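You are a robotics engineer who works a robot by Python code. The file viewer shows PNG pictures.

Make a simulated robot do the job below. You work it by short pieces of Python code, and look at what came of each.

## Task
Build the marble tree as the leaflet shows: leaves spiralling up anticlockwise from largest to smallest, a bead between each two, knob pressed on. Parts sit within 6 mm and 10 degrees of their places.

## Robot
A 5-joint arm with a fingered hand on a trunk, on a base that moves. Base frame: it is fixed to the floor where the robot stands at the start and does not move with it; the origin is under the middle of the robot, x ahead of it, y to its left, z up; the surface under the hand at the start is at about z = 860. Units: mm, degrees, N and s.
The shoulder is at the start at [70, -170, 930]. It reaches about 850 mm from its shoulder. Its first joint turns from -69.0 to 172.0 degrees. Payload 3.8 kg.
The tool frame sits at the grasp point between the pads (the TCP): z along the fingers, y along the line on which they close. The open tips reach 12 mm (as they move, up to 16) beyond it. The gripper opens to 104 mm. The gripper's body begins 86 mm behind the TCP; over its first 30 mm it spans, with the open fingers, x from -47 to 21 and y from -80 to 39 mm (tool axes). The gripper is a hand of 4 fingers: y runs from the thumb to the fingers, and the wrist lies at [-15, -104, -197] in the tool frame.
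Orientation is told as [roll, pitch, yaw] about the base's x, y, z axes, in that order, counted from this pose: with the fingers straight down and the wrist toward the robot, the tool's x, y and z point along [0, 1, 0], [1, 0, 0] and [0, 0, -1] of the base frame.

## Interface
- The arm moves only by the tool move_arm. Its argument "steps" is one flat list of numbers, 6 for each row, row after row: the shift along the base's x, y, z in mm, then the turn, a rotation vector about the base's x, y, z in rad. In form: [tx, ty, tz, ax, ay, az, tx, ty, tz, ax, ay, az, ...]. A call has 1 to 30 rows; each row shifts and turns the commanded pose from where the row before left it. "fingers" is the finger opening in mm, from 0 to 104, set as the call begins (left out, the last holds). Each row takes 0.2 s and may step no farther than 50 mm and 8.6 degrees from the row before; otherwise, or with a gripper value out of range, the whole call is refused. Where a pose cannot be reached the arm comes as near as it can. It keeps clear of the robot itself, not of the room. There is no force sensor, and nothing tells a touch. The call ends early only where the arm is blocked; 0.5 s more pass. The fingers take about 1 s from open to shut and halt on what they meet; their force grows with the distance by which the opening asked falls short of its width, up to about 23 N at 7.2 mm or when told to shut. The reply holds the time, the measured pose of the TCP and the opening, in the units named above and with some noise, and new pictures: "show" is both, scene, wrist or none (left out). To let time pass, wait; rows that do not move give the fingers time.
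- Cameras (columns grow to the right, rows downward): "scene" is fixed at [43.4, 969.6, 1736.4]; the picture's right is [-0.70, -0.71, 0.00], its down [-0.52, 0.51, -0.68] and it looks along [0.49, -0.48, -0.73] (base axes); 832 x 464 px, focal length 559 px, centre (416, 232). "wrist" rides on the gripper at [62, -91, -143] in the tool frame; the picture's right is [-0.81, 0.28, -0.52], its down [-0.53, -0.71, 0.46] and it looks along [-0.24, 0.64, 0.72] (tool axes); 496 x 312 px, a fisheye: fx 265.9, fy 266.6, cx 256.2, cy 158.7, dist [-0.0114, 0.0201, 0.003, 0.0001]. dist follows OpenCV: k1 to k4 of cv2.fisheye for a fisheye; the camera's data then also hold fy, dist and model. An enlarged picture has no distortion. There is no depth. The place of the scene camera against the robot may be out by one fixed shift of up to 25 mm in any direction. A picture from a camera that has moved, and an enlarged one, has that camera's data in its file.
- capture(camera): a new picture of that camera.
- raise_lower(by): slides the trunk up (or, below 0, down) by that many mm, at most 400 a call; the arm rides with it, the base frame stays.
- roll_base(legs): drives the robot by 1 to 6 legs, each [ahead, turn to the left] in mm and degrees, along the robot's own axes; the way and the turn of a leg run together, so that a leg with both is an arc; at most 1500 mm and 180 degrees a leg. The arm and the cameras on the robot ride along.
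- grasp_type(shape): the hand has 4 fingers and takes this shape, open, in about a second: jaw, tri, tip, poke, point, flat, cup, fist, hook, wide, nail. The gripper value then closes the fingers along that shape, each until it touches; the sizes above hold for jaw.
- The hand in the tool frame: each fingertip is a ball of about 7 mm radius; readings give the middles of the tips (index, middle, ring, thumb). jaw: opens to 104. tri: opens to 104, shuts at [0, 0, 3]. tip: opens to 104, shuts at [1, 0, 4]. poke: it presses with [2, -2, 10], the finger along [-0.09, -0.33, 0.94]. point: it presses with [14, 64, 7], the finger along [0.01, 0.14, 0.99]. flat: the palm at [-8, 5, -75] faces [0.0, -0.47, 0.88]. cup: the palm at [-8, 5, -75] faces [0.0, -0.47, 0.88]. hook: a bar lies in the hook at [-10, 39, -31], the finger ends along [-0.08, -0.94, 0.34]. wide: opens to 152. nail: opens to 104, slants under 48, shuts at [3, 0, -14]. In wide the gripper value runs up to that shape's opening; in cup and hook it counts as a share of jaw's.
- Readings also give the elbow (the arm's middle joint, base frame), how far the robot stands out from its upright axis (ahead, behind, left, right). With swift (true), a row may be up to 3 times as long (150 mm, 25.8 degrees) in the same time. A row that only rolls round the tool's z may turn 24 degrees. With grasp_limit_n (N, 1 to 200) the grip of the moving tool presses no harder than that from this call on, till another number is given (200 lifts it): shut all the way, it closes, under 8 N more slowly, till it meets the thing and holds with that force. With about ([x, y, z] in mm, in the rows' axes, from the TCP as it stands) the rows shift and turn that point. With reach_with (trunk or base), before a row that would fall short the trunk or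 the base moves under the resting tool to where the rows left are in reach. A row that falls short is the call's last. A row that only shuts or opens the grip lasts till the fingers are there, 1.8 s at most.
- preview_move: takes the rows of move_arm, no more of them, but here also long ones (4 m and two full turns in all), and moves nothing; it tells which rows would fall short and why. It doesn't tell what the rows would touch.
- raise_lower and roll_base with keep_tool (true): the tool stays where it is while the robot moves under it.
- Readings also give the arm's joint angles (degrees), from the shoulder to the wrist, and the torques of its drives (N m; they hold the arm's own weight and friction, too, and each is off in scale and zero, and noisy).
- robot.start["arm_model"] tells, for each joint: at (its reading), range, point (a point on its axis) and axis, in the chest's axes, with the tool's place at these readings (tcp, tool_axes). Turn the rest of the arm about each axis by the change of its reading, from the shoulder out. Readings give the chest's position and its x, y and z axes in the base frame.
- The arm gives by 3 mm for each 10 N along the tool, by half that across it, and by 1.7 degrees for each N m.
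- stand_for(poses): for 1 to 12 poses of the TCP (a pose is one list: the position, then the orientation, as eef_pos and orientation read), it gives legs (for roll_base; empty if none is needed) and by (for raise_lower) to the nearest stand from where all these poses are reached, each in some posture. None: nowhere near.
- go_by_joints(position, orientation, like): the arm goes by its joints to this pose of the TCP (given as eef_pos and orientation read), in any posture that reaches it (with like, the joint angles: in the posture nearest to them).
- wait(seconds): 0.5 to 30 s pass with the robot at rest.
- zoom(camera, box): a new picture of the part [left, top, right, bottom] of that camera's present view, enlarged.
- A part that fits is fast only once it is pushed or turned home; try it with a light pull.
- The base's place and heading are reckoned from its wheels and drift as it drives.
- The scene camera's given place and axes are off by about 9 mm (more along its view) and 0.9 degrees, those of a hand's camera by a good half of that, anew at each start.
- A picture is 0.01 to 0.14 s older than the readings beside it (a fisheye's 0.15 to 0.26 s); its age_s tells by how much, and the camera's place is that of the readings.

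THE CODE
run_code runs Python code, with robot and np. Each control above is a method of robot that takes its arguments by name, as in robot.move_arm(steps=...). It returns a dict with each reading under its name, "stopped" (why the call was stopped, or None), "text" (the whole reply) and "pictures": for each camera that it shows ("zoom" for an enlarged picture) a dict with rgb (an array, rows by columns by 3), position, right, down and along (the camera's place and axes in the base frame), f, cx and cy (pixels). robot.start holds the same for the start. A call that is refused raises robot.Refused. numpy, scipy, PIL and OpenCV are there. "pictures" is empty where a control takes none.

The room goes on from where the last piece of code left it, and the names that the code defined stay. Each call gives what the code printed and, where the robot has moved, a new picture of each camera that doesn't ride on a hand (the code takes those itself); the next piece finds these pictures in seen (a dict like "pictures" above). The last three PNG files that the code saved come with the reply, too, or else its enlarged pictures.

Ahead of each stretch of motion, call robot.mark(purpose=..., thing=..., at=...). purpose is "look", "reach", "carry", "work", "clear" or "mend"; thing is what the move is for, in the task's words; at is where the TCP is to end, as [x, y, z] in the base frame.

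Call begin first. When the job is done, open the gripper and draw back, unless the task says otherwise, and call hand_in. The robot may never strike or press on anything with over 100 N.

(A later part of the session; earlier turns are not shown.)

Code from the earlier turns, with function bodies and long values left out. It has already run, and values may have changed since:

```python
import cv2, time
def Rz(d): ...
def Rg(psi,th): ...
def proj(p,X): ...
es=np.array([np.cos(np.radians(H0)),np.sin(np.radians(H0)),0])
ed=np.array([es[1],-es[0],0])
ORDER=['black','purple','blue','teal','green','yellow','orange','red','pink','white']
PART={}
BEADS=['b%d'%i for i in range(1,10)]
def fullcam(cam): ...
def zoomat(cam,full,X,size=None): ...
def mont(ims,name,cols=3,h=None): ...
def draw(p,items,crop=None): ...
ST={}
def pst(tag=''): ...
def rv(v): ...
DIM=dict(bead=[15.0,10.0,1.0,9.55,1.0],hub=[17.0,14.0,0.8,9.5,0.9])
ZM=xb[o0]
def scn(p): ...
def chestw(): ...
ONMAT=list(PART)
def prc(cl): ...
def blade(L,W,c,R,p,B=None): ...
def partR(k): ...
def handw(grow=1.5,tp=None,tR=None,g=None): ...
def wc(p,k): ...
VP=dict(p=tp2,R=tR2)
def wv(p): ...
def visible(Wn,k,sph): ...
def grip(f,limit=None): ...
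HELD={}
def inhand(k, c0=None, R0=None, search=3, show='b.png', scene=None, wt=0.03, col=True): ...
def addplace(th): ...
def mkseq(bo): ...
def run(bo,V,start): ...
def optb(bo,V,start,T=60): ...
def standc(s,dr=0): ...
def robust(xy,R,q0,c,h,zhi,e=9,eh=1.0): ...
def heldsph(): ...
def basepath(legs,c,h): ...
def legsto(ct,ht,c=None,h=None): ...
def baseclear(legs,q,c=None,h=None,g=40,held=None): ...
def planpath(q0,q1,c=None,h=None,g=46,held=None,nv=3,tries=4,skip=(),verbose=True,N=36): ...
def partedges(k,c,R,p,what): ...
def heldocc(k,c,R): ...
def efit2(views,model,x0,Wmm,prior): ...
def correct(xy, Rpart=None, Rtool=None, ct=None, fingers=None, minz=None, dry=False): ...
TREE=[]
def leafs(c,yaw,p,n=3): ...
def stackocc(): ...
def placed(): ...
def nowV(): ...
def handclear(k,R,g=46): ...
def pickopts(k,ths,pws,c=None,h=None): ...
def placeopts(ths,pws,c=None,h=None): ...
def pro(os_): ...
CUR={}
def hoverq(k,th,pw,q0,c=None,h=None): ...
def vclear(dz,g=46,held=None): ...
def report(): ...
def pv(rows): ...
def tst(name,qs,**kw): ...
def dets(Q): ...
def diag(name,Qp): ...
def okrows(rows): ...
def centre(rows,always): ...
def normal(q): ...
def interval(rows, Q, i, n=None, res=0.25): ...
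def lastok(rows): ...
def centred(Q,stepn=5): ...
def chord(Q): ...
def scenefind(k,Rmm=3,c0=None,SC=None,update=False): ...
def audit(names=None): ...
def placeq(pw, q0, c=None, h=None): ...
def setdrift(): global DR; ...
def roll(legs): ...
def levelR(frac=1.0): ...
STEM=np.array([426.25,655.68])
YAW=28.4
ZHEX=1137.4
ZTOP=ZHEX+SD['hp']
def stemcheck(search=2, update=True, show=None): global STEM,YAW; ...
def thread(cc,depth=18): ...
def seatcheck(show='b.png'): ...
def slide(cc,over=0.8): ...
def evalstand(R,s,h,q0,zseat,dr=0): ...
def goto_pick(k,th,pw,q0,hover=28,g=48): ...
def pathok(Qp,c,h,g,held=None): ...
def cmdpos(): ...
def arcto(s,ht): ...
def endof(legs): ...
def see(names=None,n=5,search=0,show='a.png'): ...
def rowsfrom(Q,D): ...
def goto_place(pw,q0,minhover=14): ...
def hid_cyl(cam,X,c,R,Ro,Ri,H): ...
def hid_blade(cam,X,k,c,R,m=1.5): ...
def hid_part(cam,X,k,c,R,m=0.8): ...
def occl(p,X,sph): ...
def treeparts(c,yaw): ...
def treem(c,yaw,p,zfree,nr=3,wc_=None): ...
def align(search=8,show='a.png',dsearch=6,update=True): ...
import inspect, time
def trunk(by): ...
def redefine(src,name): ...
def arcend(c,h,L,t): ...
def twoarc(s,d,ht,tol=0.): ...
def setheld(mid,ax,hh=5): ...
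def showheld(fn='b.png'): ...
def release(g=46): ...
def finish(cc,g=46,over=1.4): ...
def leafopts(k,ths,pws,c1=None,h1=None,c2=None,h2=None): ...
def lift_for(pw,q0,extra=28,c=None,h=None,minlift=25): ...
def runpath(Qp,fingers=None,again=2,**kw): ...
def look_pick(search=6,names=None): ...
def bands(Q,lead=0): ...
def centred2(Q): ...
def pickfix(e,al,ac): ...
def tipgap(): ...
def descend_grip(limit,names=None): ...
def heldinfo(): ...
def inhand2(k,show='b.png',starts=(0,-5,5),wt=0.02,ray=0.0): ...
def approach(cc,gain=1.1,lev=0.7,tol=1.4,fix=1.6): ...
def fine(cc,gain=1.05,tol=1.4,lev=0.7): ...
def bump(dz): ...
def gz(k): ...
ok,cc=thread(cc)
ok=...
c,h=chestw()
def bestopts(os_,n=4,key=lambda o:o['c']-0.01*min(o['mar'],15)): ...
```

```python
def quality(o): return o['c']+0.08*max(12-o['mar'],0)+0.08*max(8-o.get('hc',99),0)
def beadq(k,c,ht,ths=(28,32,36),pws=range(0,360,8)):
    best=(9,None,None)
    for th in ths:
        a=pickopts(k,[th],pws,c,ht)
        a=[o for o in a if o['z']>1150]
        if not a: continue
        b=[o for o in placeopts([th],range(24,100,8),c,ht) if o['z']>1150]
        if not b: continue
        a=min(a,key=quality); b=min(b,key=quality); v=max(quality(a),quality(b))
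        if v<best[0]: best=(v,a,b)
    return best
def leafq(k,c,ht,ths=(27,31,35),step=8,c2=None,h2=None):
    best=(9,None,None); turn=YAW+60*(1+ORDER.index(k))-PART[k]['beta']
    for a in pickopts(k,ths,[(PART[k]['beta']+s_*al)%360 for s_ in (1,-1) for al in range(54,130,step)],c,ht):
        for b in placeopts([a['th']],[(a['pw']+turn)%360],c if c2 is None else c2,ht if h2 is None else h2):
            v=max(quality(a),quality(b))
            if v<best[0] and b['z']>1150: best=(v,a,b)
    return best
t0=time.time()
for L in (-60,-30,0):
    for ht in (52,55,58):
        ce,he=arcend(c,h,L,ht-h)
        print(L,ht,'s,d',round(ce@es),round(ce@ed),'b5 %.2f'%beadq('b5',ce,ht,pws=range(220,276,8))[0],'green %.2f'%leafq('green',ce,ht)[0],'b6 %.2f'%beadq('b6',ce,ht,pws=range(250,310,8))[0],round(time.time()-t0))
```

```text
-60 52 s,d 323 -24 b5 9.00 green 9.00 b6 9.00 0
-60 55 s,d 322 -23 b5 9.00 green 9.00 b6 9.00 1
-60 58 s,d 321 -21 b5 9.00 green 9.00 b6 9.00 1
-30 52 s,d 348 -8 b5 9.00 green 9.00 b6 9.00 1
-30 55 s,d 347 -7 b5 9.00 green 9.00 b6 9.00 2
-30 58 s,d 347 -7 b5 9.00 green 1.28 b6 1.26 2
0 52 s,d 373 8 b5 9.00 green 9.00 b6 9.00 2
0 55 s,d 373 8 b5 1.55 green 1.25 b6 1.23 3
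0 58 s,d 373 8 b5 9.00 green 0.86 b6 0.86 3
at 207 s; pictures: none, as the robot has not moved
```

```python
for ht in (46,49,52):
    print('== heading',ht); pro(sorted([o for o in pickopts('b5',[27,30,33],range(216,276,4),c,ht) if o['z']>1150],key=quality)[:3])
for ht in (59,60,61,62):
    print(ht,'green %.2f'%leafq('green',c,ht)[0],'b6 %.2f'%beadq('b6',c,ht)[0],'b3 %.2f'%beadq('b3',c,ht)[0],'orange %.2f'%leafq('orange',c,ht)[0],'red %.2f'%leafq('red',c,ht,ths=(24,27,31))[0],'b8 %.2f'%beadq('b8',c,ht)[0],'b7 %.2f'%beadq('b7',c,ht)[0])
```

```text
== heading 46
  th 33 psi 264 [ -9.  46.  78. -84. 154.] z 1375 c 0.65 mar 18 hc 9
  th 30 psi 264 [ -6.  44.  73. -83. 151.] z 1394 c 0.67 mar 21 hc 9
  th 33 psi 260 [ -6.  45.  77. -88. 155.] z 1372 c 0.69 mar 17 hc 12
== heading 49
  th 33 psi 264 [-10.  45.  72. -79. 158.] z 1406 c 0.61 mar 14 hc 9
  th 30 psi 264 [ -7.  43.  66. -77. 154.] z 1425 c 0.63 mar 18 hc 9
  th 33 psi 260 [ -8.  44.  70. -82. 159.] z 1405 c 0.64 mar 13 hc 12
== heading 52
  th 33 psi 264 [-11.  44.  66. -74. 161.] z 1432 c 0.58 mar 11 hc 9
  th 33 psi 268 [-14.  45.  68. -71. 160.] z 1431 c 0.56 mar 12 hc 7
  th 33 psi 260 [ -8.  43.  63. -76. 161.] z 1433 c 0.61 mar 11 hc 12
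59 green 0.83 b6 0.75 b3 0.75 orange 0.89 red 0.78 b8 0.77 b7 1.13
60 green 0.80 b6 0.74 b3 0.74 orange 0.85 red 0.86 b8 0.74 b7 1.08
61 green 0.78 b6 0.75 b3 0.73 orange 0.81 red 0.95 b8 0.73 b7 1.05
62 green 0.74 b6 0.73 b3 0.72 orange 0.77 red 1.06 b8 0.72 b7 1.01
at 207 s; pictures: none, as the robot has not moved
```

```python
def seemat(search=12):
    info=see(search=search)
    if info is not None: info=see(search=0); setdrift()
    return info
def base_pick(k,th,pw,q0,legs,g,hover=30,minchest=None):
    # rise clear of the stem, move the base, measure, swing to the hover
    c,h=chestw(); ce,he=endof(legs); q1,zc=hoverq(k,th,pw,q0,ce,he)
    zfree=c[2]+(ZTOP+42-VP['p'][2]); zt=min(max(zc+hover,zfree),1485); print('  hover q',q1.round(1),'chest',round(zc),'going to',round(zt))
    cl=baseclear(legs,ST['q'],np.r_[c[:2],zt],h,g=g); prc(cl); vclear(zt-c[2],ST['g'])
    if min(cl['wall'].min(),cl['stem'].min())<20 or cl['base'].min()<45: print('  BASE PATH NOT CLEAR'); return False
    robot.mark(purpose="reach",thing=(k+' leaf' if k in ORDER else 'bead' if k in BEADS else 'knob'),at=[*PART[k]['p'].round().tolist(),round(gz(k))])
    trunk(zt-c[2]); r=roll(legs)
    if r['stopped']: return False
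    CUR['k']=None; seemat(14)
    q1,zc=hoverq(k,th,pw,q1); hov=chestw()[0][2]-zc; print('  hover %.0f'%hov)
    return goto_pick(k,th,pw,q1,hover=hov if 17<hov<110 else hover,g=g)
ok=base_pick('b5',30,260,[-5,43,64,-78,156],[[0,49.5-chestw()[1]]],44)
if ok: pst(); e,al,ac=look_pick()
```

```text
hover q [ -4.4  42.3  63.1 -78.2 155.5] chest 1429 going to 1459
{'table': (311, 0.0), 'wall': (161, 0.65), 'parts': (297, 0.75), 'stem': (32, 0.1), 'tree': (191, 0.0), 'base': (65, 0.0)}
{'table': (104, 0.0), 'wall': (94, 0.0), 'parts': (223, 0.0), 'stem': (12, 0.0), 'tree': (5, 0.0)}
  rolled: asked s,d,h 373 8 49.5 odometry 373 9 49.8
  see shift [ 1.07 -2.84  1.34] [ 0.15  0.14 -0.22] ['orange:130/140'] sd [1.59 1.44 1.12] spread 0.0
  see shift [ 0.26 -0.02  0.05] [ 0.14  0.16 -0.2 ] ['orange:128/138'] sd [1.59 1.44 1.1 ] 
  drift [ 6.88 10.19  0.03] base s,d,h 373 9 49.6 residual [-0.  -0.1  4.1]
  hover 28
  hover q [ -4.6  42.2  62.9 -78.  155.7] trunk by 0
{'table': (311, 0.0), 'wall': (171, 0.0), 'parts': (298, 0.0), 'stem': (225, 0.0), 'tree': (247, 0.0)}
  path 29 rows, 406 mm (straight 384), worst penalty 0.2 {'table': (30, 1.0), 'wall': (171, 0.0), 'parts': (12, 1.0), 'stem': (225, 0.0), 'tree': (231, 0.14)}
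  moved 30 rows [ 0.7  0.  -0.2] margin ['mean 0.4 slope -0.0 sd 0.3'] q err [ 0.4 -0.  -0.6  0.2 -0.1]
 t 218.6 tcp [623.5 146.9 907.1] psi -100.1 th 29.8 lev 0.1 q [ -4.2  42.2  62.3 -77.8 155.6] chest [ -50.8  360.6 1459.2] h 49.63 g 44.0 | fk err [-1.  -0.7 -1.5] [-0.1  0.2  0. ] stopped None
  see shift [ 1.17  1.26 -1.21] [-0.26 -0.12  0.42] ['b6:134/134', 'yellow:130/134', 'b5:58/58', 'b3:27/27'] sd [0.09 0.09 0.11] spread 0.4
  drift [8.07 9.56 0.17] base s,d,h 372 8 49.8 residual [ 0.3  0.3 -1.2]
  target vs map [ 0. -0.  0.] on mat [ 0. -0.] yaw 0.0 {'n': 58, 'inl': 1.0, 'med': 0.024}
  pinch - part [ 1.1   1.3  26.01] along closing line -1.3 across 0.9 level 0.3
at 219 s; pictures: scene, a.png, b.png
```

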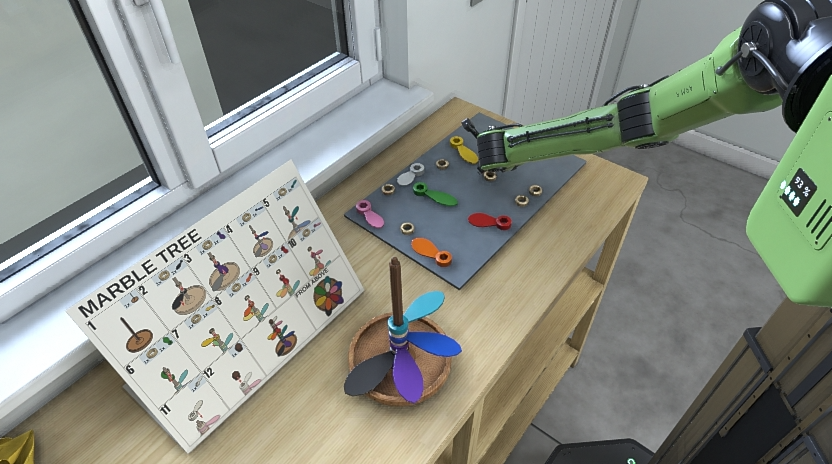

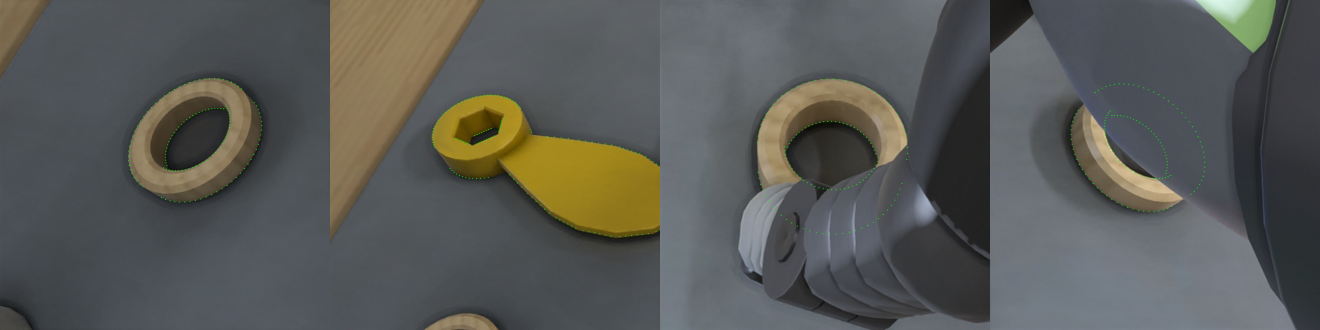

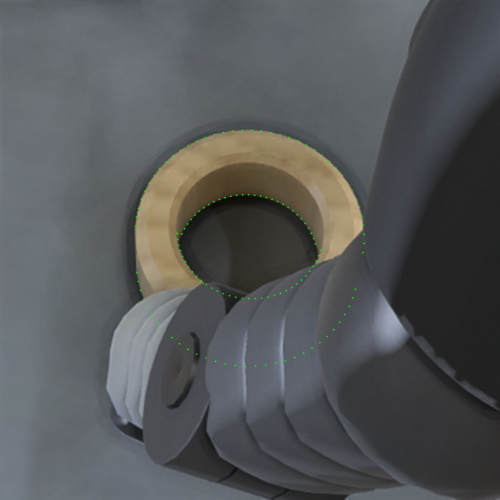

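```python
Wn=wv(fullcam('wrist')); kc=np.r_[PART['knob']['p'],ZM+20]; print(PART['knob'])
p=wv(zoomat('wrist',Wn,kc,110)); print(proj(p,kc),proj(p,kc-[0,0,20]))
im=p['rgb'].copy()
for z in (0,10,20,30,40):
    u=proj(p,np.r_[PART['knob']['p'],ZM+z])[0]; cv2.circle(im,(int(u[0]),int(u[1])),3,(0,255,0),-1)
KN1=p
mont([cv2.resize(Wn['rgb'],(794,500)),im],'c.png',2)
```

```text
{'p': array([655.27364199, 104.73829235]), 'r': 17, 'top': np.float64(908.8776609016174), 'off': 0}
[[252.58786648 246.50007243]] [[253.37202516 305.43247367]]
at 219 s; pictures: c.png
```

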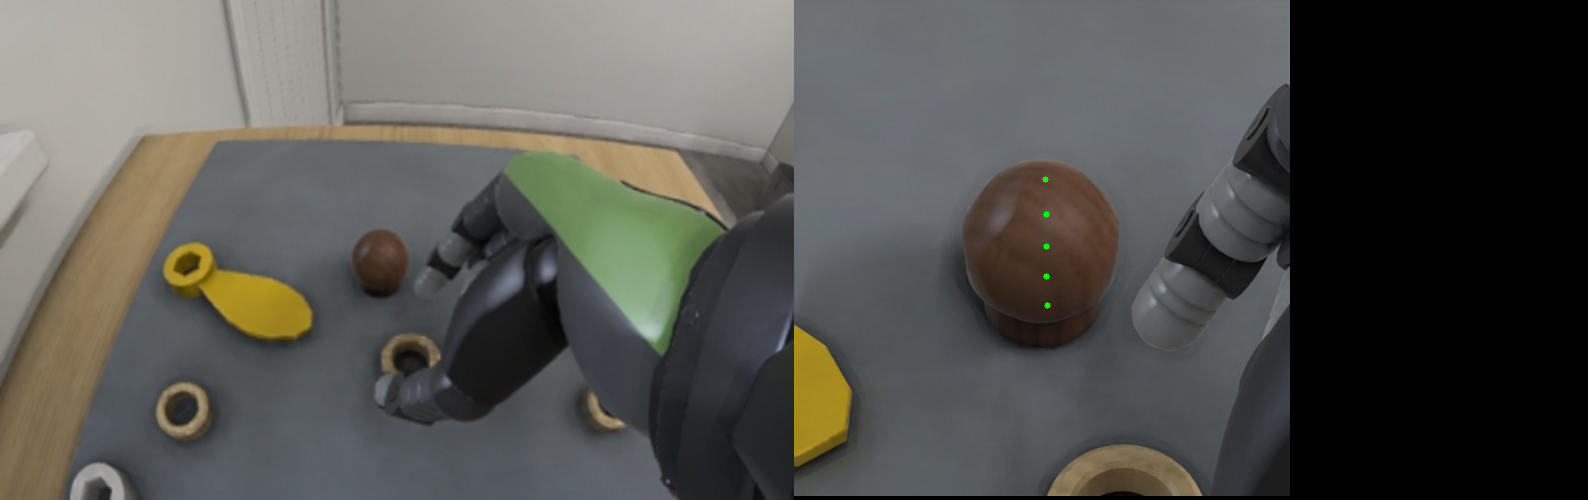

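```python
def grip_bead(names=None,limit=7.5):
    k=CUR['k']; e,al,ac=report(); trunk(-e[2]-0.9); see(names,search=2,show=None); e,al,ac=report()
    if not -1.3<e[2]<0.45: trunk(-e[2]+(0.3 if e[2]<0 else -0.8)); see(names,search=0,show=None); e,al,ac=report()
    if abs(ac)>2.6 or abs(al)>5 or e[2]>0.7: print('  NOT GRIPPED'); return False
    grip(0,limit); print('  width',ST['g'],'tips gap %.1f'%tipgap(),ST['tips'][[0,3]].tolist())
    for _ in range(2):
        if tipgap()>29.8: trunk(1.0); print('  rose 1 mm: width',ST['g'],'tips gap %.1f'%tipgap(),ST['tips'][[0,3]].tolist())
    see([n for n in ONMAT if n not in (k,'knob') and visible(wv(fullcam('wrist')),n,handw(0,VP['p'],VP['R']))>0.5][:4] or None,search=0,show=None) if False else None
    c0=np.r_[PART[k]['p'],ZM]; ct=VP['R'].T@(c0-VP['p']); ct[1]=ST['tips'][[0,3],1].mean()+0.5
    HELD.clear(); inhand(k,ct,VP['R'].T@partR(k),search=3,wt=0.15); heldinfo()
    return 23<tipgap()<30
ok=grip_bead(); print(ok)
```

```text
pinch - part [ 1.1   1.3  26.01] along closing line -1.3 across 0.9 level 0.3
  see shift [ 1.06 -0.19  1.19] [-0.24 -0.15 -0.05] ['b6:132/132', 'yellow:129/130', 'b5:82/82'] sd [0.06 0.11 0.19] spread 0.6
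  pinch - part [2.16 1.1  0.29] along closing line -1.5 across 1.9 level 0.2
  width 30.1 tips gap 31.4 [[0.1, 21.7, 3.4], [0.8, -23.7, 3.0]]
  rose 1 mm: width 26.4 tips gap 28.0 [[-0.5, 18.5, 4.5], [-0.4, -23.5, 3.2]]
  in hand b5 middle [-3.15 -1.92  6.14] axis [ 0.509 -0.007 -0.861] change [-0.04  0.5   1.16 -0.5   0.72  0.  ] world c [633.6 160.6 870. ] tilt [0.7 0.5] yaw -0.0 {'n': 69, 'inl': 0.93, 'med': 0.025}
  tip heights over the underside (index, thumb) [7.6 9.1] across [1.4 0.9]
True
at 221 s; pictures: scene, b.png
```

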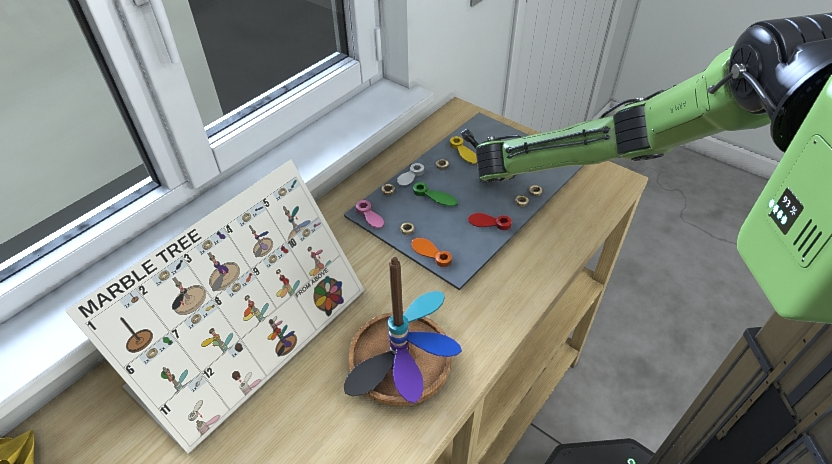

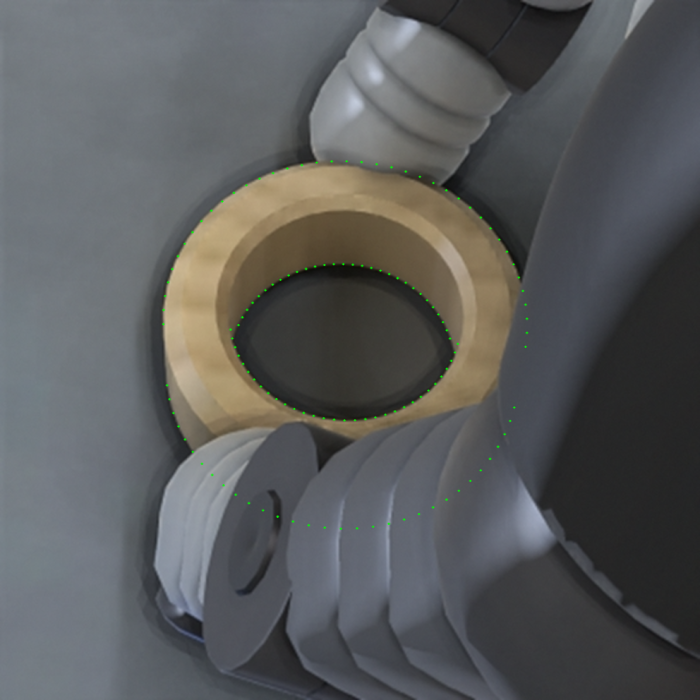

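```python
HT=60.3; c,h=chestw()
q2=lift_for(38,[-41,121,127,-28,157],extra=30,c=c,h=HT,minlift=38)
inhand('b5',search=2,wt=0.15); heldinfo()
cl=baseclear([[0,HT-h]],ST['q'],g=30,held=heldsph()); prc(cl)
if cl['parts'].min()>10 and 24<tipgap()<30:
    roll([[0,HT-h]]); seemat(8); print(placeq(38,q2)[:2],chestw())
```

```text
place q [-39.1 121.2 127.2 -27.1 158.1] chest 1418 now 1433
  lifted 38, tips gap 28.0
  in hand b5 middle [-4.34  0.96  9.97] axis [ 0.497 -0.02  -0.868] change [ 0.45 -2.34 -3.91 -0.86 -0.67  0.  ] world c [634.  157.5 904.1] tilt [0.1 1.4] yaw -0.0 {'n': 73, 'inl': 0.92, 'med': 0.089}
  tip heights over the underside (index, thumb) [11.3 13.3] across [0.6 0.1]
{'table': (24, 0.0), 'wall': (158, 1.0), 'parts': (17, 0.0), 'stem': (235, 1.0), 'tree': (176, 1.0), 'base': (64, 0.0)}
  rolled: asked s,d,h 372 9 60.3 odometry 371 9 60.5
  see shift [-0.26  0.37 -0.1 ] [-0.17 -0.03  0.05] ['b7:134/134', 'green:114/114', 'b6:110/129', 'white:121/143', 'yellow:145/146'] sd [0.09 0.06 0.15] spread 0.3
  see shift [-0.   -0.04 -0.01] [-0.17 -0.06  0.06] ['b7:134/134', 'green:114/114', 'b6:105/123', 'white:120/143', 'yellow:145/146'] sd [0.1  0.06 0.15] 
  drift [7.45 9.9  0.24] base s,d,h 372 8 60.6 residual [-0.4  0.1 -0.6]
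(array([-40.3722729 , 121.51813355, 127.21663749, -27.69556602, 158.23277007]), np.float64(1430.7647367310144)) (array([ -43.86715602,  369.1870087 , 1469.3       ]), np.float64(60.58510587050582))
at 224 s; pictures: scene, b.png, a.png
```

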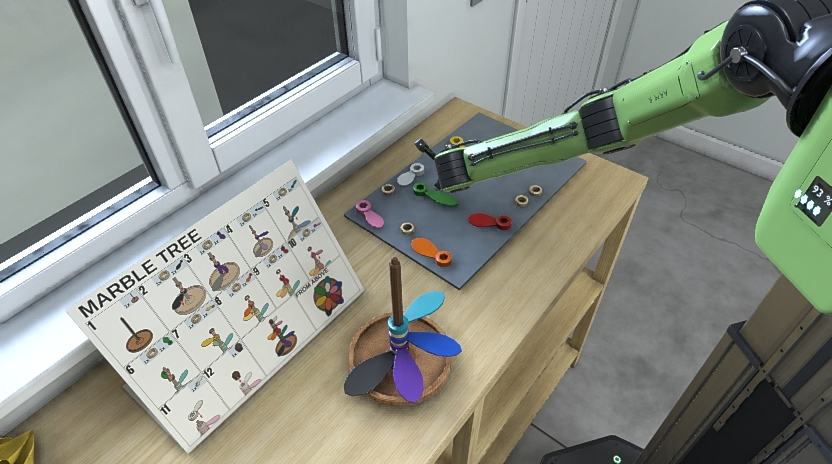

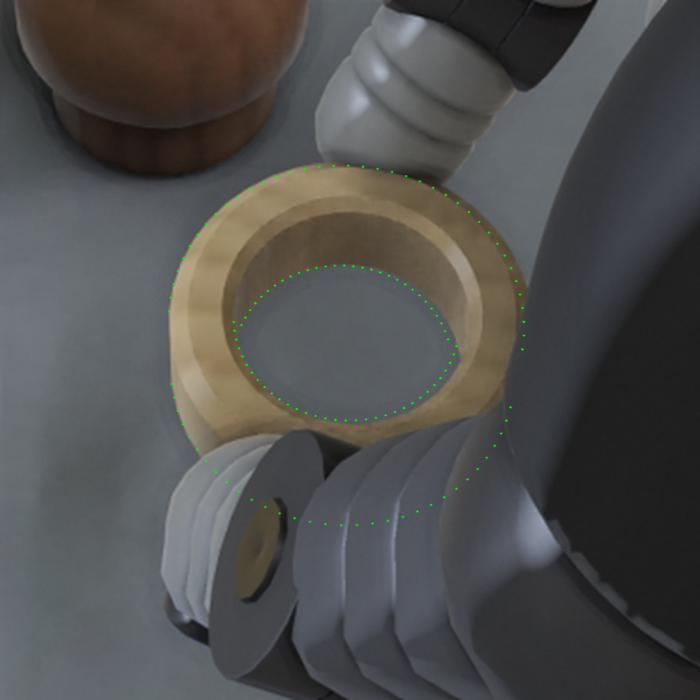

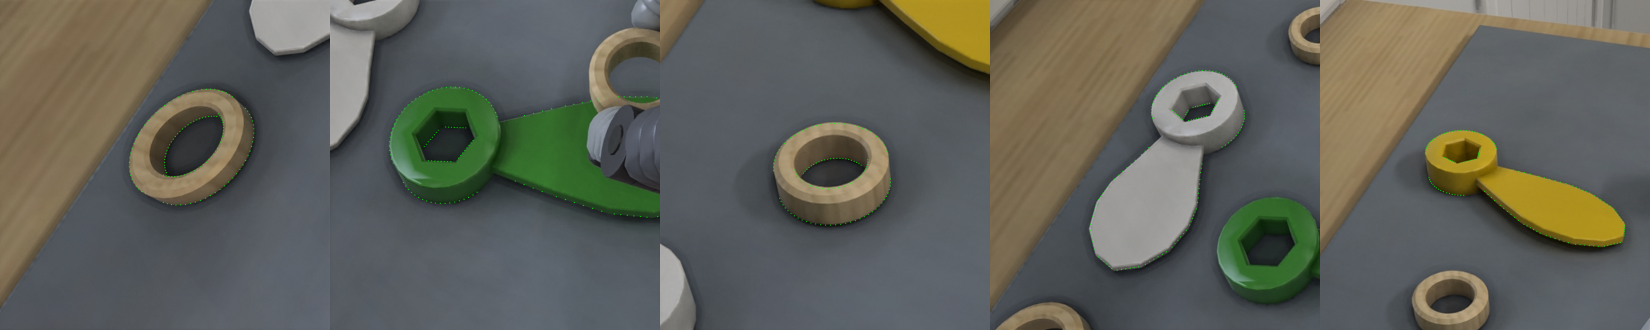

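```python
redefine(inspect.getsource(inhand).replace("col=True):","col=True,wz=0.02):").replace("np.r_[x[:3]*.02,x[3:5]*wt","np.r_[x[:2]*.02,x[2]*wz,x[3:5]*wt"),'inhand')
setheld([-3.15,-1.92,6.14],[.509,-.007,-.861])
inhand('b5',search=1.5,wt=0.15,wz=1.0,show=None,col=False); heldinfo()
ok=goto_place(38,q2)
if ok: pst(); cc,RR=align(search=8); heldinfo()
```

```text
in hand b5 middle [-3.06 -1.27  6.2 ] axis [ 0.5   -0.042 -0.865] change [-0.19  0.24 -0.01 -1.99 -0.57  0.  ] world c [660.2 289.1 907.9] tilt [-0.   2.7] yaw 10.8 {'n': 74, 'inl': 0.81, 'med': 0.056}
  tip heights over the underside (index, thumb) [6.9 9.9] across [1.4 0.8]
  place q [-40.8 122.7 126.  -25.8 160. ] hover 41
  path 19 rows, 542 mm (straight 518), worst penalty 0.2 {'table': (29, 0.0), 'wall': (140, 0.52), 'parts': (22, 0.0), 'stem': (30, 0.97), 'tree': (151, 0.57)}
STOPPED None ["row 17 (row 17: the arm can't take that pose from this posture; short by 27.0 mm and 7.0 degrees)"] ['mean -0.2 slope -0.4 sd 0.4']
  going on along the same path, deviation 0.4
  moved 4 rows [0. 0. 0.] margin [] q err [ 0.  -0.5  0.5 -0.7 -0.4]
 t 228.9 tcp [ 421.6  643.7 1201. ] psi 37.5 th 30.0 lev -2.2 q [-40.8 122.2 126.5 -26.5 159.6] chest [ -49.6  360.9 1469.9] h 60.32 g 26.6 | fk err [-0.1 -0.8 -0.7] [-0.1 -0.1 -0. ] stopped None
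  align: search [-1.8 -0.4 -0. ] (395/366) hand shift [-0.7  0.1 -0. ] [ 0.36  0.01 -0.05] in-hand change [ 0.6 -0.2 -0.6] [0.5 1.5 0. ] ['shub:116/119', 'whub:61/67', 'wstem:124/157']
  part - stem xy [-1.34  1.13] underside over peg top 42.2 tilt [ 1.6 -0.4]  sd [0.16 0.14 0.22 0.53 0.47]
  tip heights over the underside (index, thumb) [6.5 9.5] across [1.3 1.6]
at 229 s; pictures: scene, a.png
```

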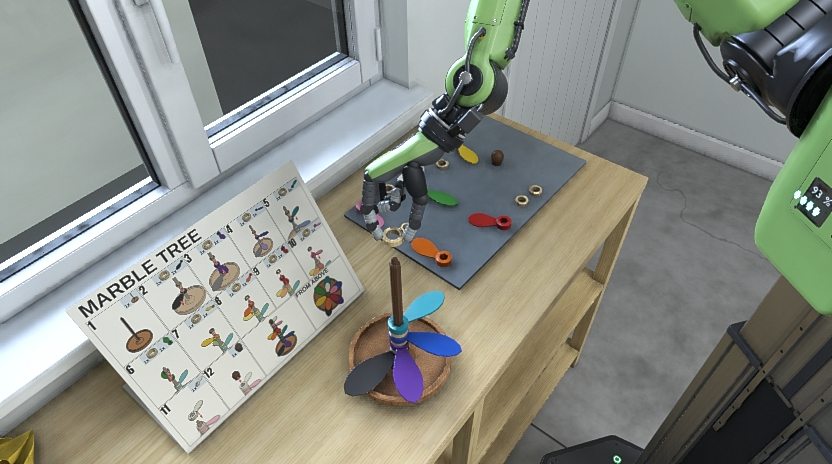

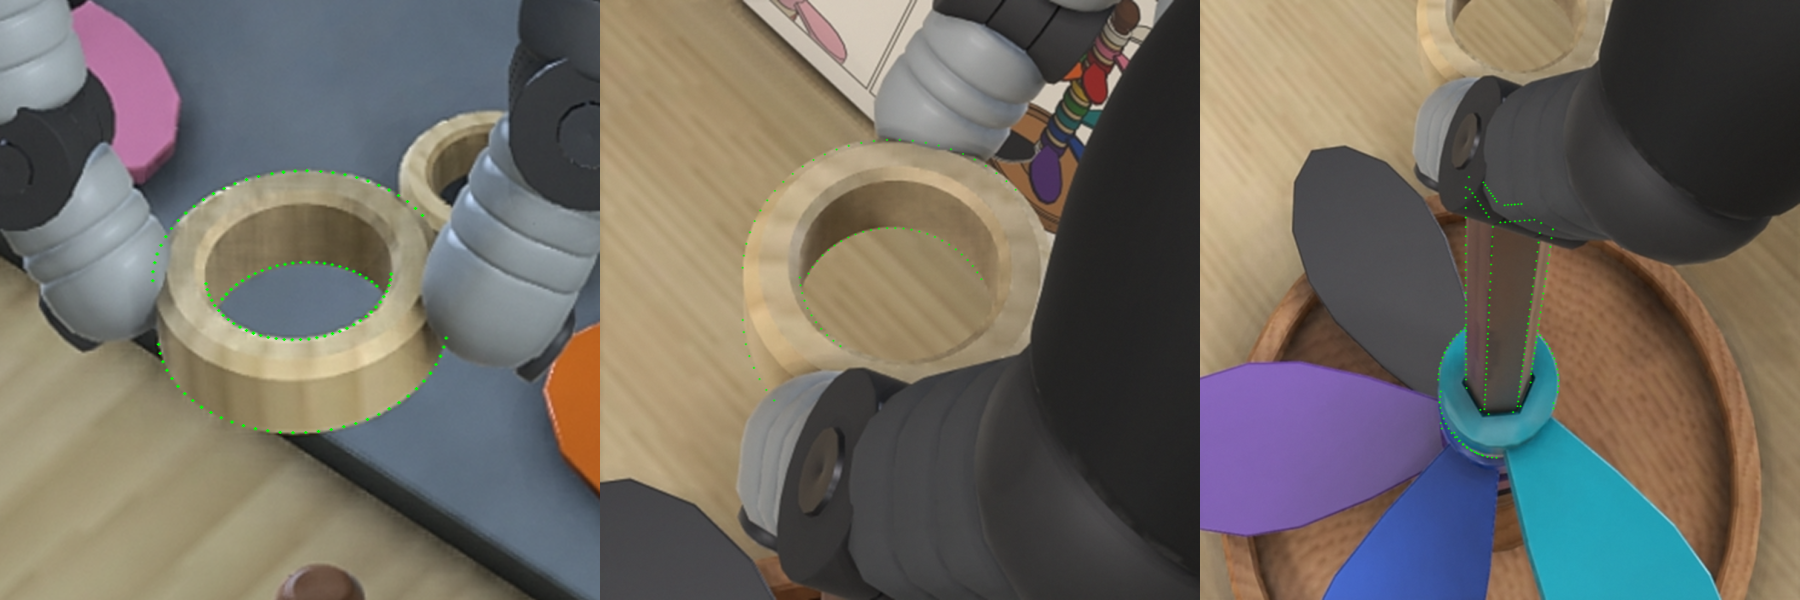

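```python
def onto(cc):
    setdrift(); ok,cc=approach(cc,gain=1.0,fix=3.3)
    if not ok and -6<cc[2]-ZTOP<12 and np.linalg.norm(cc[:2]-STEM)<4.5: ok,cc=fine(cc)
    if ok: ok,cc=thread(cc)
    return ok,cc
ok,cc=onto(cc)
```

```text
drift [ 7.34 10.57  0.24] base s,d,h 374 8 60.6 residual [-0.1  0.9  0.4]
  align: search [-1.6 -0.2  0.1] (396/347) hand shift [0.2 1.2 0.8] [ 0.18 -0.02  0.02] in-hand change [ 0.1 -0.3 -0.4] [ 0.3 -0.3  0. ] ['shub:113/119', 'whub:66/73', 'wstem:114/129']
  part - stem xy [-1.3   2.04] underside over peg top 3.2 tilt [ 1.3 -0.7]  sd [0.15 0.11 0.2  0.53 0.5 ]
  correct by [ 1.37 -2.14] [0. 0. 0.] dz -2.6 q [-40.9 121.3 126.3 -26.4 158.7] margin 13.3
  moved 1 rows [0. 0. 0.] margin [] q err [ 0.1 -0.1  0.1 -0.1  0. ]
  align: search [-2.4 -0.1 -0. ] (412/370) hand shift [-1.7  1.   1.2] [ 0.21 -0.12  0.01] in-hand change [ 0.2 -0.2 -0.4] [0.1 0.2 0. ] ['shub:114/117', 'whub:67/74', 'wstem:117/138']
  part - stem xy [-1.3   0.53] underside over peg top 1.9 tilt [ 1.5 -0.8]  sd [0.12 0.09 0.16 0.51 0.48]
at 231 s; pictures: scene, a.png
```

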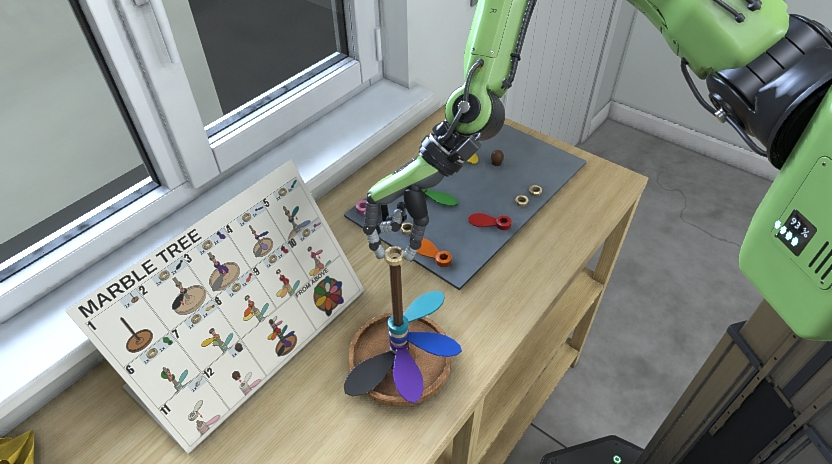

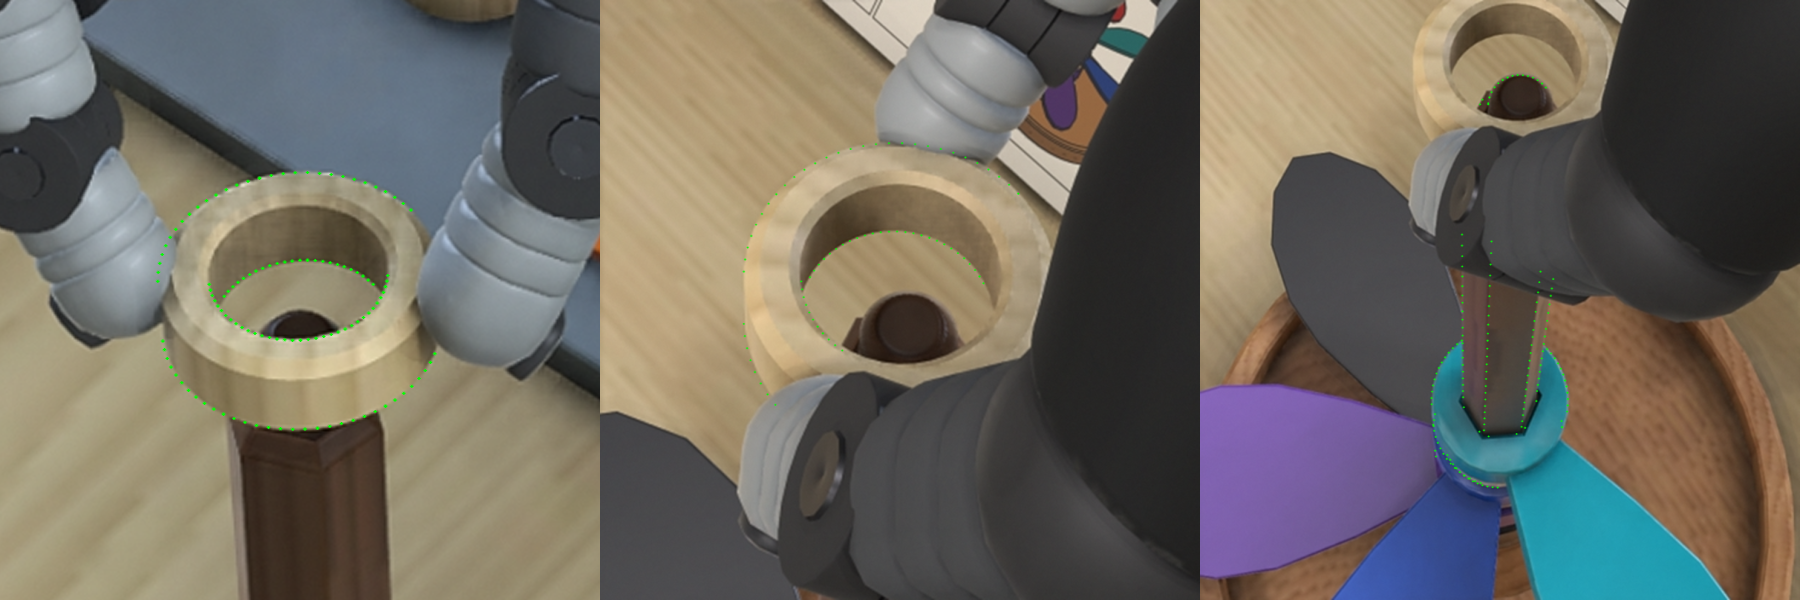

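```python
ok,cc=thread(cc)
if ok: ok=finish(cc,46)
audit()
```

```text
align: search [-0.1  0.1  0.1] (423/357) hand shift [ 0.7 -1.  -0.8] [ 0.26  0.01 -0.03] in-hand change [ 0.3  1.  -0.1] [ 6.4 -2.1  0. ] ['shub:58/61', 'whub:36/36', 'wstem:146/170']
  part - stem xy [0.01 0.32] underside over peg top -29.9 tilt [-0.6 -7.2]  sd [0.1  0.09 0.17 0.9  0.69]
  NOT THREADED slip 1.0 tilt 7.3 [9.28 4.8  0.04 0.14 0.07]
  audit: green 0.6 (35%), yellow 3.3 (11%), orange 0.2 (67%), red 0.4 (85%), pink 0.3 (60%), white 0.5 (54%), b2 0.1 (84%), b3 0.1 (88%), b6 4.0 (14%), b7 0.3 (67%), b8 0.2 (16%)
at 232 s; pictures: scene, a.png
```

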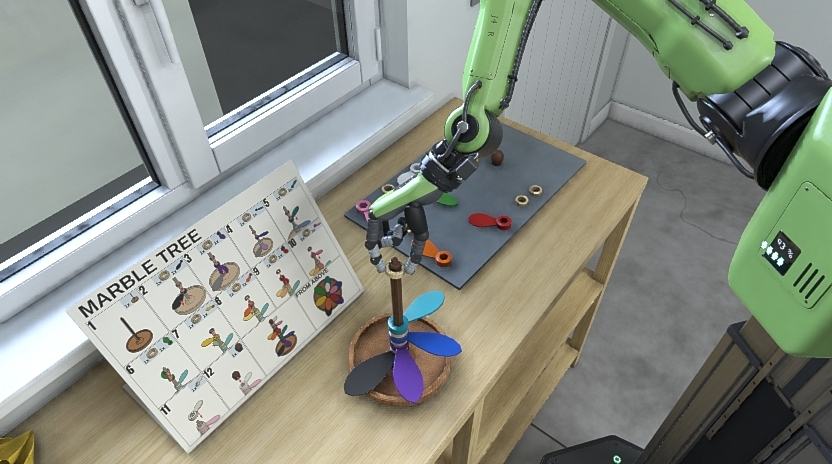

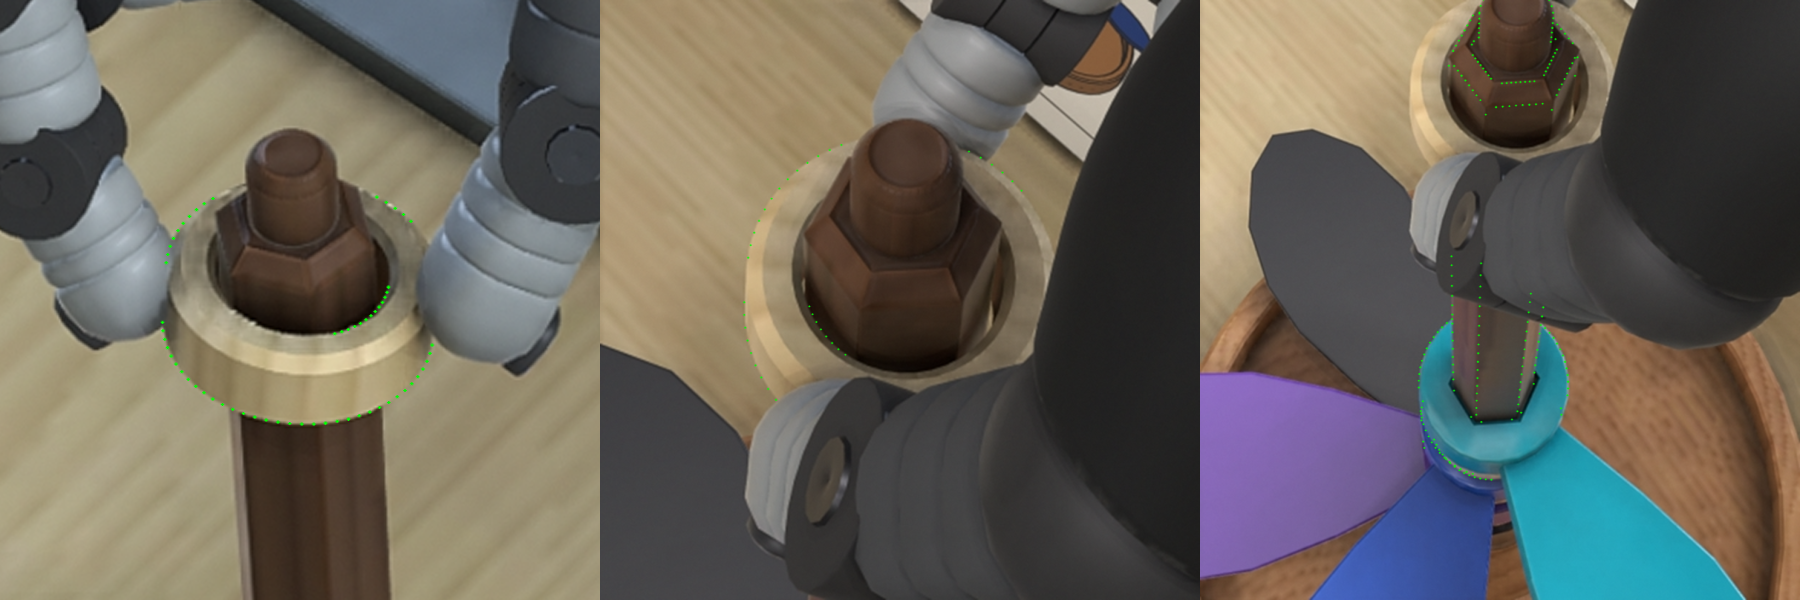

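```python
ok=finish(cc,46,over=0.6)
audit()
```

```text
{'table': (119, 1.0), 'wall': (163, 1.0), 'parts': (225, 1.0), 'stem': (6, 0.0), 'tree': (0, 1.0)}
  slid [ 422.2  642.3 1000.1] [ 5.3   4.11  1.5   0.92 -0.15] 24.1
  gap over seat 1.10 [-0.09 -0.08] ['s:46/56']
  gap over seat 0.76 [ 0.   -0.06] ['s:71/86']
  stem moved by [-0.01 -0.13  0.12] ['s:115/128']
  stack top 999.9
  audit: green 0.1 (70%), yellow 0.1 (49%), orange 0.2 (48%), red 0.4 (65%), pink 0.1 (97%), white 0.5 (83%), b2 0.1 (80%), b3 0.1 (86%), b6 0.2 (78%), b7 0.3 (84%), b8 0.2 (90%)
at 235 s; pictures: scene, b.png
```

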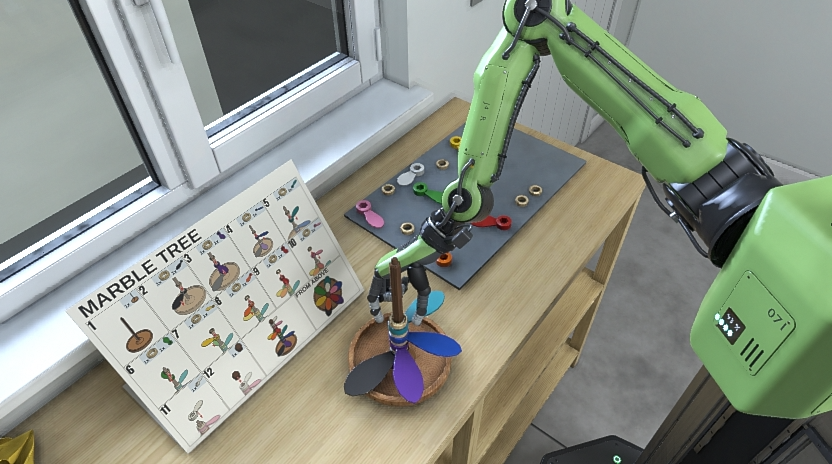

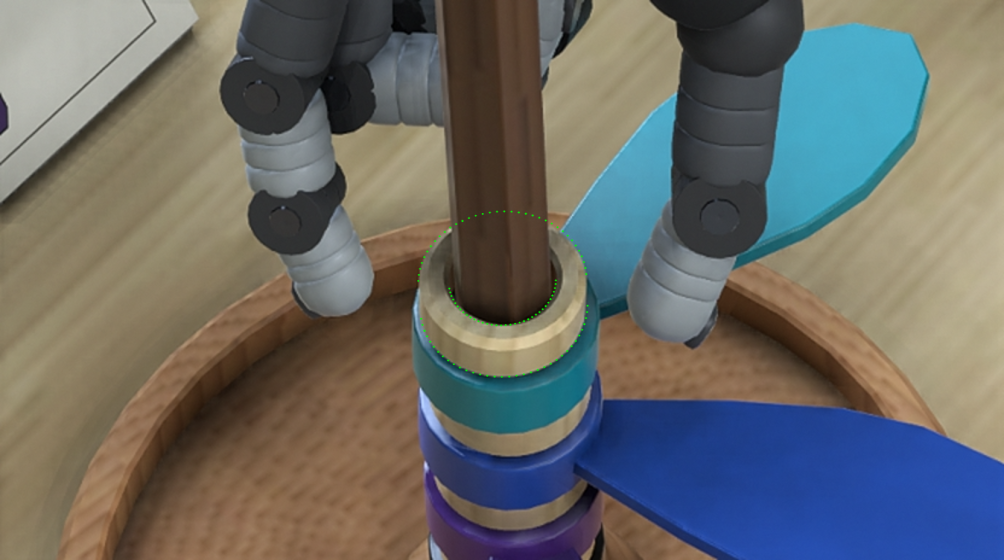

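```python
def leafcheck(names=None,show='c.png'):
    SC=scn(fullcam('scene')); ims=[]; sph=handw(2,VP['p'],VP['R'])
    for k,p_,R_ in TREE:
        if k not in ORDER or (names and k not in names): continue
        c=np.r_[STEM,ZHEX+p_[2]]; R=Rz(YAW+60*(1+ORDER.index(k)))
        v=wc(scn(zoomat('scene',SC,c+R@[PART[k]['L']*.55,0,7],150)),k); v['tag']=k
        def mod(x,p):
            A=R@rv([x[1],x[2],x[3]]); return blade(PART[k]['L'],PART[k]['W'],c+[0,0,7+x[0]]-A@[0,0,7],A,p)
        best=None
        for p0 in (0,2,4):
            x,info,sd=efit2([(v,sph)],mod,np.array([0,0,p0,0.]),(2.5,1.5,1,.6),lambda x:x*[.1,.03,.01,.01]); n=int(info[0].split(':')[1].split('/')[0])
            if best is None or n>best[0]: best=(n,x,info,sd)
        n,x,info,sd=best; print('  %-7s underside %.1f dz %.1f roll %.1f droop %.1f yaw off %.1f'%(k,c[2],*x),info,'sd',sd.round(1)); ims.append(cv2.resize(draw(v,[mod(x,v)],150),(380,380),interpolation=cv2.INTER_AREA))
    if show: mont(ims,show,5)
leafcheck()
```

```text
  black   underside 899.8 dz 0.1 roll -1.7 droop -0.6 yaw off 0.3 ['black:59/64'] sd [0.6 1.1 0.4 0.1]
  purple  underside 924.6 dz -0.6 roll -0.7 droop 0.4 yaw off -0.3 ['purple:69/70'] sd [0.9 0.9 0.5 0.1]
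  blue    underside 949.3 dz 1.3 roll -1.9 droop -0.1 yaw off -2.5 ['blue:68/70'] sd [0.4 0.3 0.6 0.5]
  teal    underside 975.0 dz -0.7 roll 1.4 droop 1.9 yaw off -0.8 ['teal:45/45'] sd [0.6 0.6 0.4 0.1]
at 235 s; pictures: c.png
```

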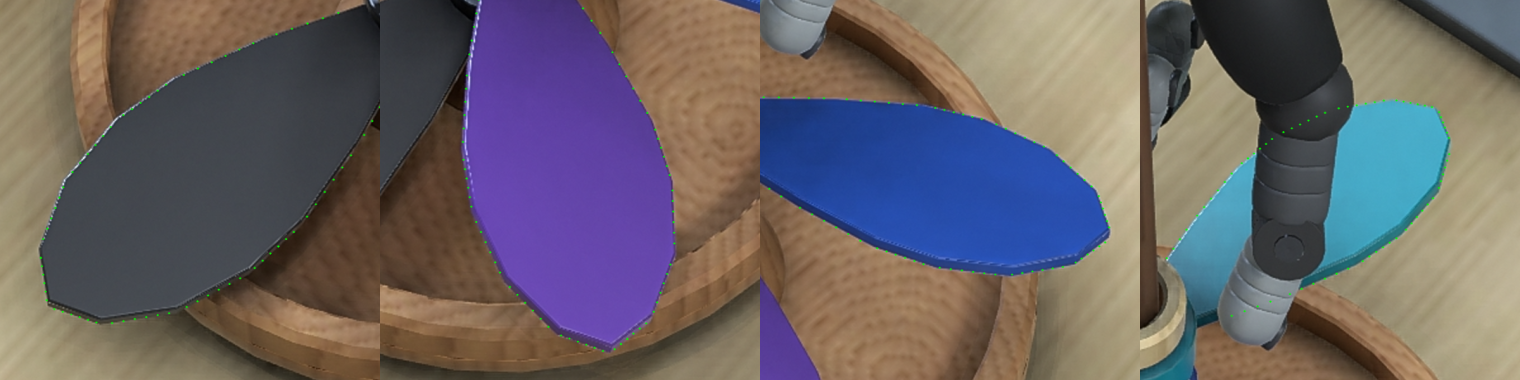

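```python
print(DIM)
ok=goto_pick('green',30,280,[2,45,55,-69,145],hover=28,g=48)
if ok: pst(); e,al,ac=look_pick()
```

```text
{'bead': [15.0, 10.0, 1.0, 9.55, 1.0], 'hub': [16.87, 14.3, 0.72, 9.73, 0.9]}
  hover q [  1.9  45.3  55.9 -69.4 144.3] trunk by 165
{'table': (118, 0.0), 'wall': (162, 0.0), 'parts': (225, 0.0), 'stem': (9, 0.0), 'tree': (6, 0.0)}
  path 19 rows, 548 mm (straight 516), worst penalty 0.1 {'table': (32, 1.0), 'wall': (104, 0.93), 'parts': (21, 1.0), 'stem': (17, 0.0), 'tree': (138, 0.46)}
  moved 19 rows [-0.3 -0.2 -0.6] margin ['mean -0.1 slope -0.2 sd 0.4'] q err [ 0.4  0.  -0.1 -0.4 -0.1]
 t 242.0 tcp [710.4 295.3 909.6] psi -80.5 th 30.0 lev 0.0 q [  2.3  45.3  55.8 -69.8 144.2] chest [ -50.4  359.2 1433.2] h 60.32 g 46.5 | fk err [-1.1  0.4 -2.2] [ 0.  -0.1 -0. ] stopped None
  see shift [ 1.54 -0.98  0.1 ] [-0.06 -0.04  0.27] ['b7:133/133', 'white:146/150', 'yellow:91/97', 'b6:37/54', 'green:46/47'] sd [0.11 0.05 0.18] spread 0.5
  drift [ 7.95 10.08  0.26] base s,d,h 372 8 60.6 residual [ 1.  -0.8  0.1]
  target vs map [-0.2 -0.1  0.2] on mat [-0.2 -0.1] yaw -0.1 {'n': 48, 'inl': 0.96, 'med': 0.04}
  pinch - part [ 2.81 -1.7  28.58] along closing line 2.2 across 2.5 level 0.1
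at 242 s; pictures: scene, a.png, b.png
```

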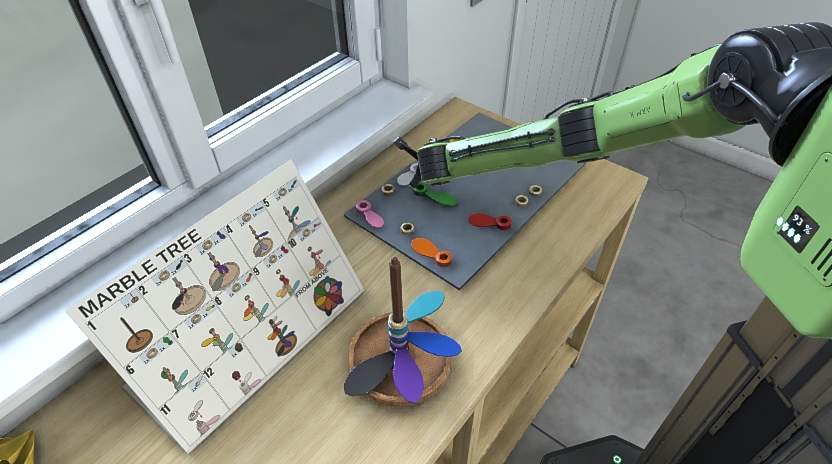

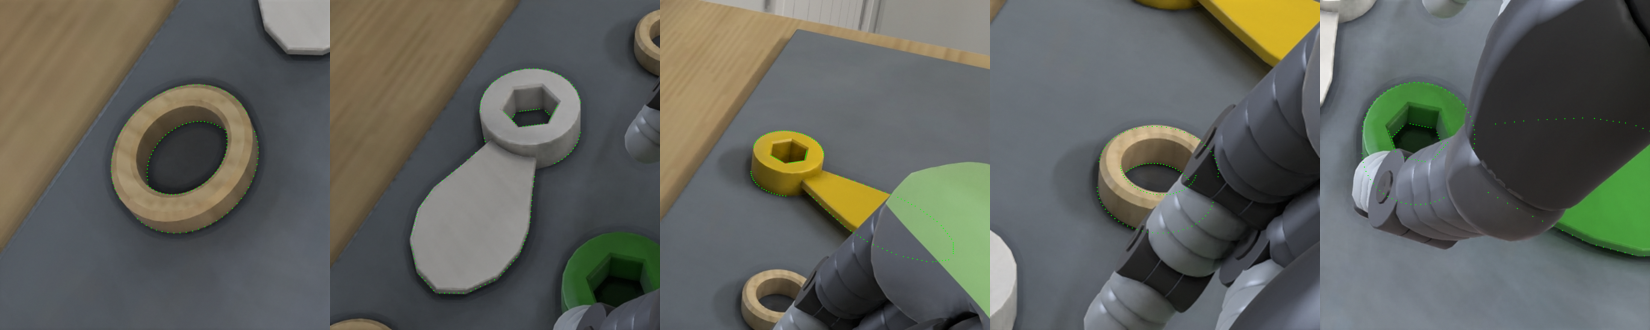

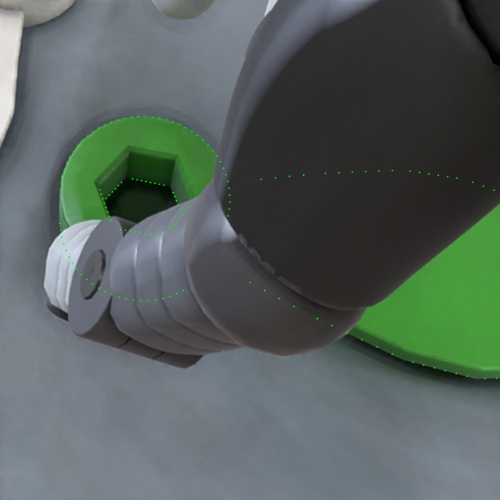

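```python
if pickfix(e,al,ac): ok=descend_grip(16); print(ok)
```

```text
correct by [-2.81  1.7 ] [0. 0. 0.] dz 0.1 q [  1.8  45.2  56.8 -70.5 144.6] margin 27.4
  moved 1 rows [0. 0. 0.] margin [] q err [ 0.1 -0.  -0.1  0.1 -0.1]
  see shift [ 2.28 -1.81 -0.06] [ 0.   -0.15 -0.08] ['b7:133/133', 'white:147/152', 'yellow:90/98', 'b6:34/55', 'green:45/48'] sd [0.1  0.05 0.17] spread 0.8
  pinch - part [ 2.19 -1.92 28.69] along closing line 2.3 across 1.8 level 0.0
  pinch - part [ 2.19 -1.92 28.69] along closing line 2.3 across 1.8 level 0.0
  see shift [-1.94  1.11 -0.06] [-0.1  -0.18 -0.1 ] ['b7:134/134', 'white:136/146', 'b6:57/94', 'yellow:106/111', 'green:81/81'] sd [0.07 0.06 0.13] spread 1.3
  pinch - part [ 0.25 -0.81 -0.76] along closing line 0.8 across 0.1 level 0.1
  width 29.5 tips gap 29.4 [[0.4, 19.6, 3.9], [0.1, -23.8, 2.9]]
  in hand green middle [-0.07 -1.35  5.26] axis [ 0.465 -0.019 -0.885] change [-0.25  0.44  1.   -0.23 -0.78  1.59] world c [718.7 310.2 869.9] tilt [-2.6  0.8] yaw -162.9 {'n': 94, 'inl': 1.0, 'med': 0.046}
  tip heights over the underside (index, thumb) [8.  9.6] across [-0.2 -0.9]
True
at 245 s; pictures: scene, b.png
```

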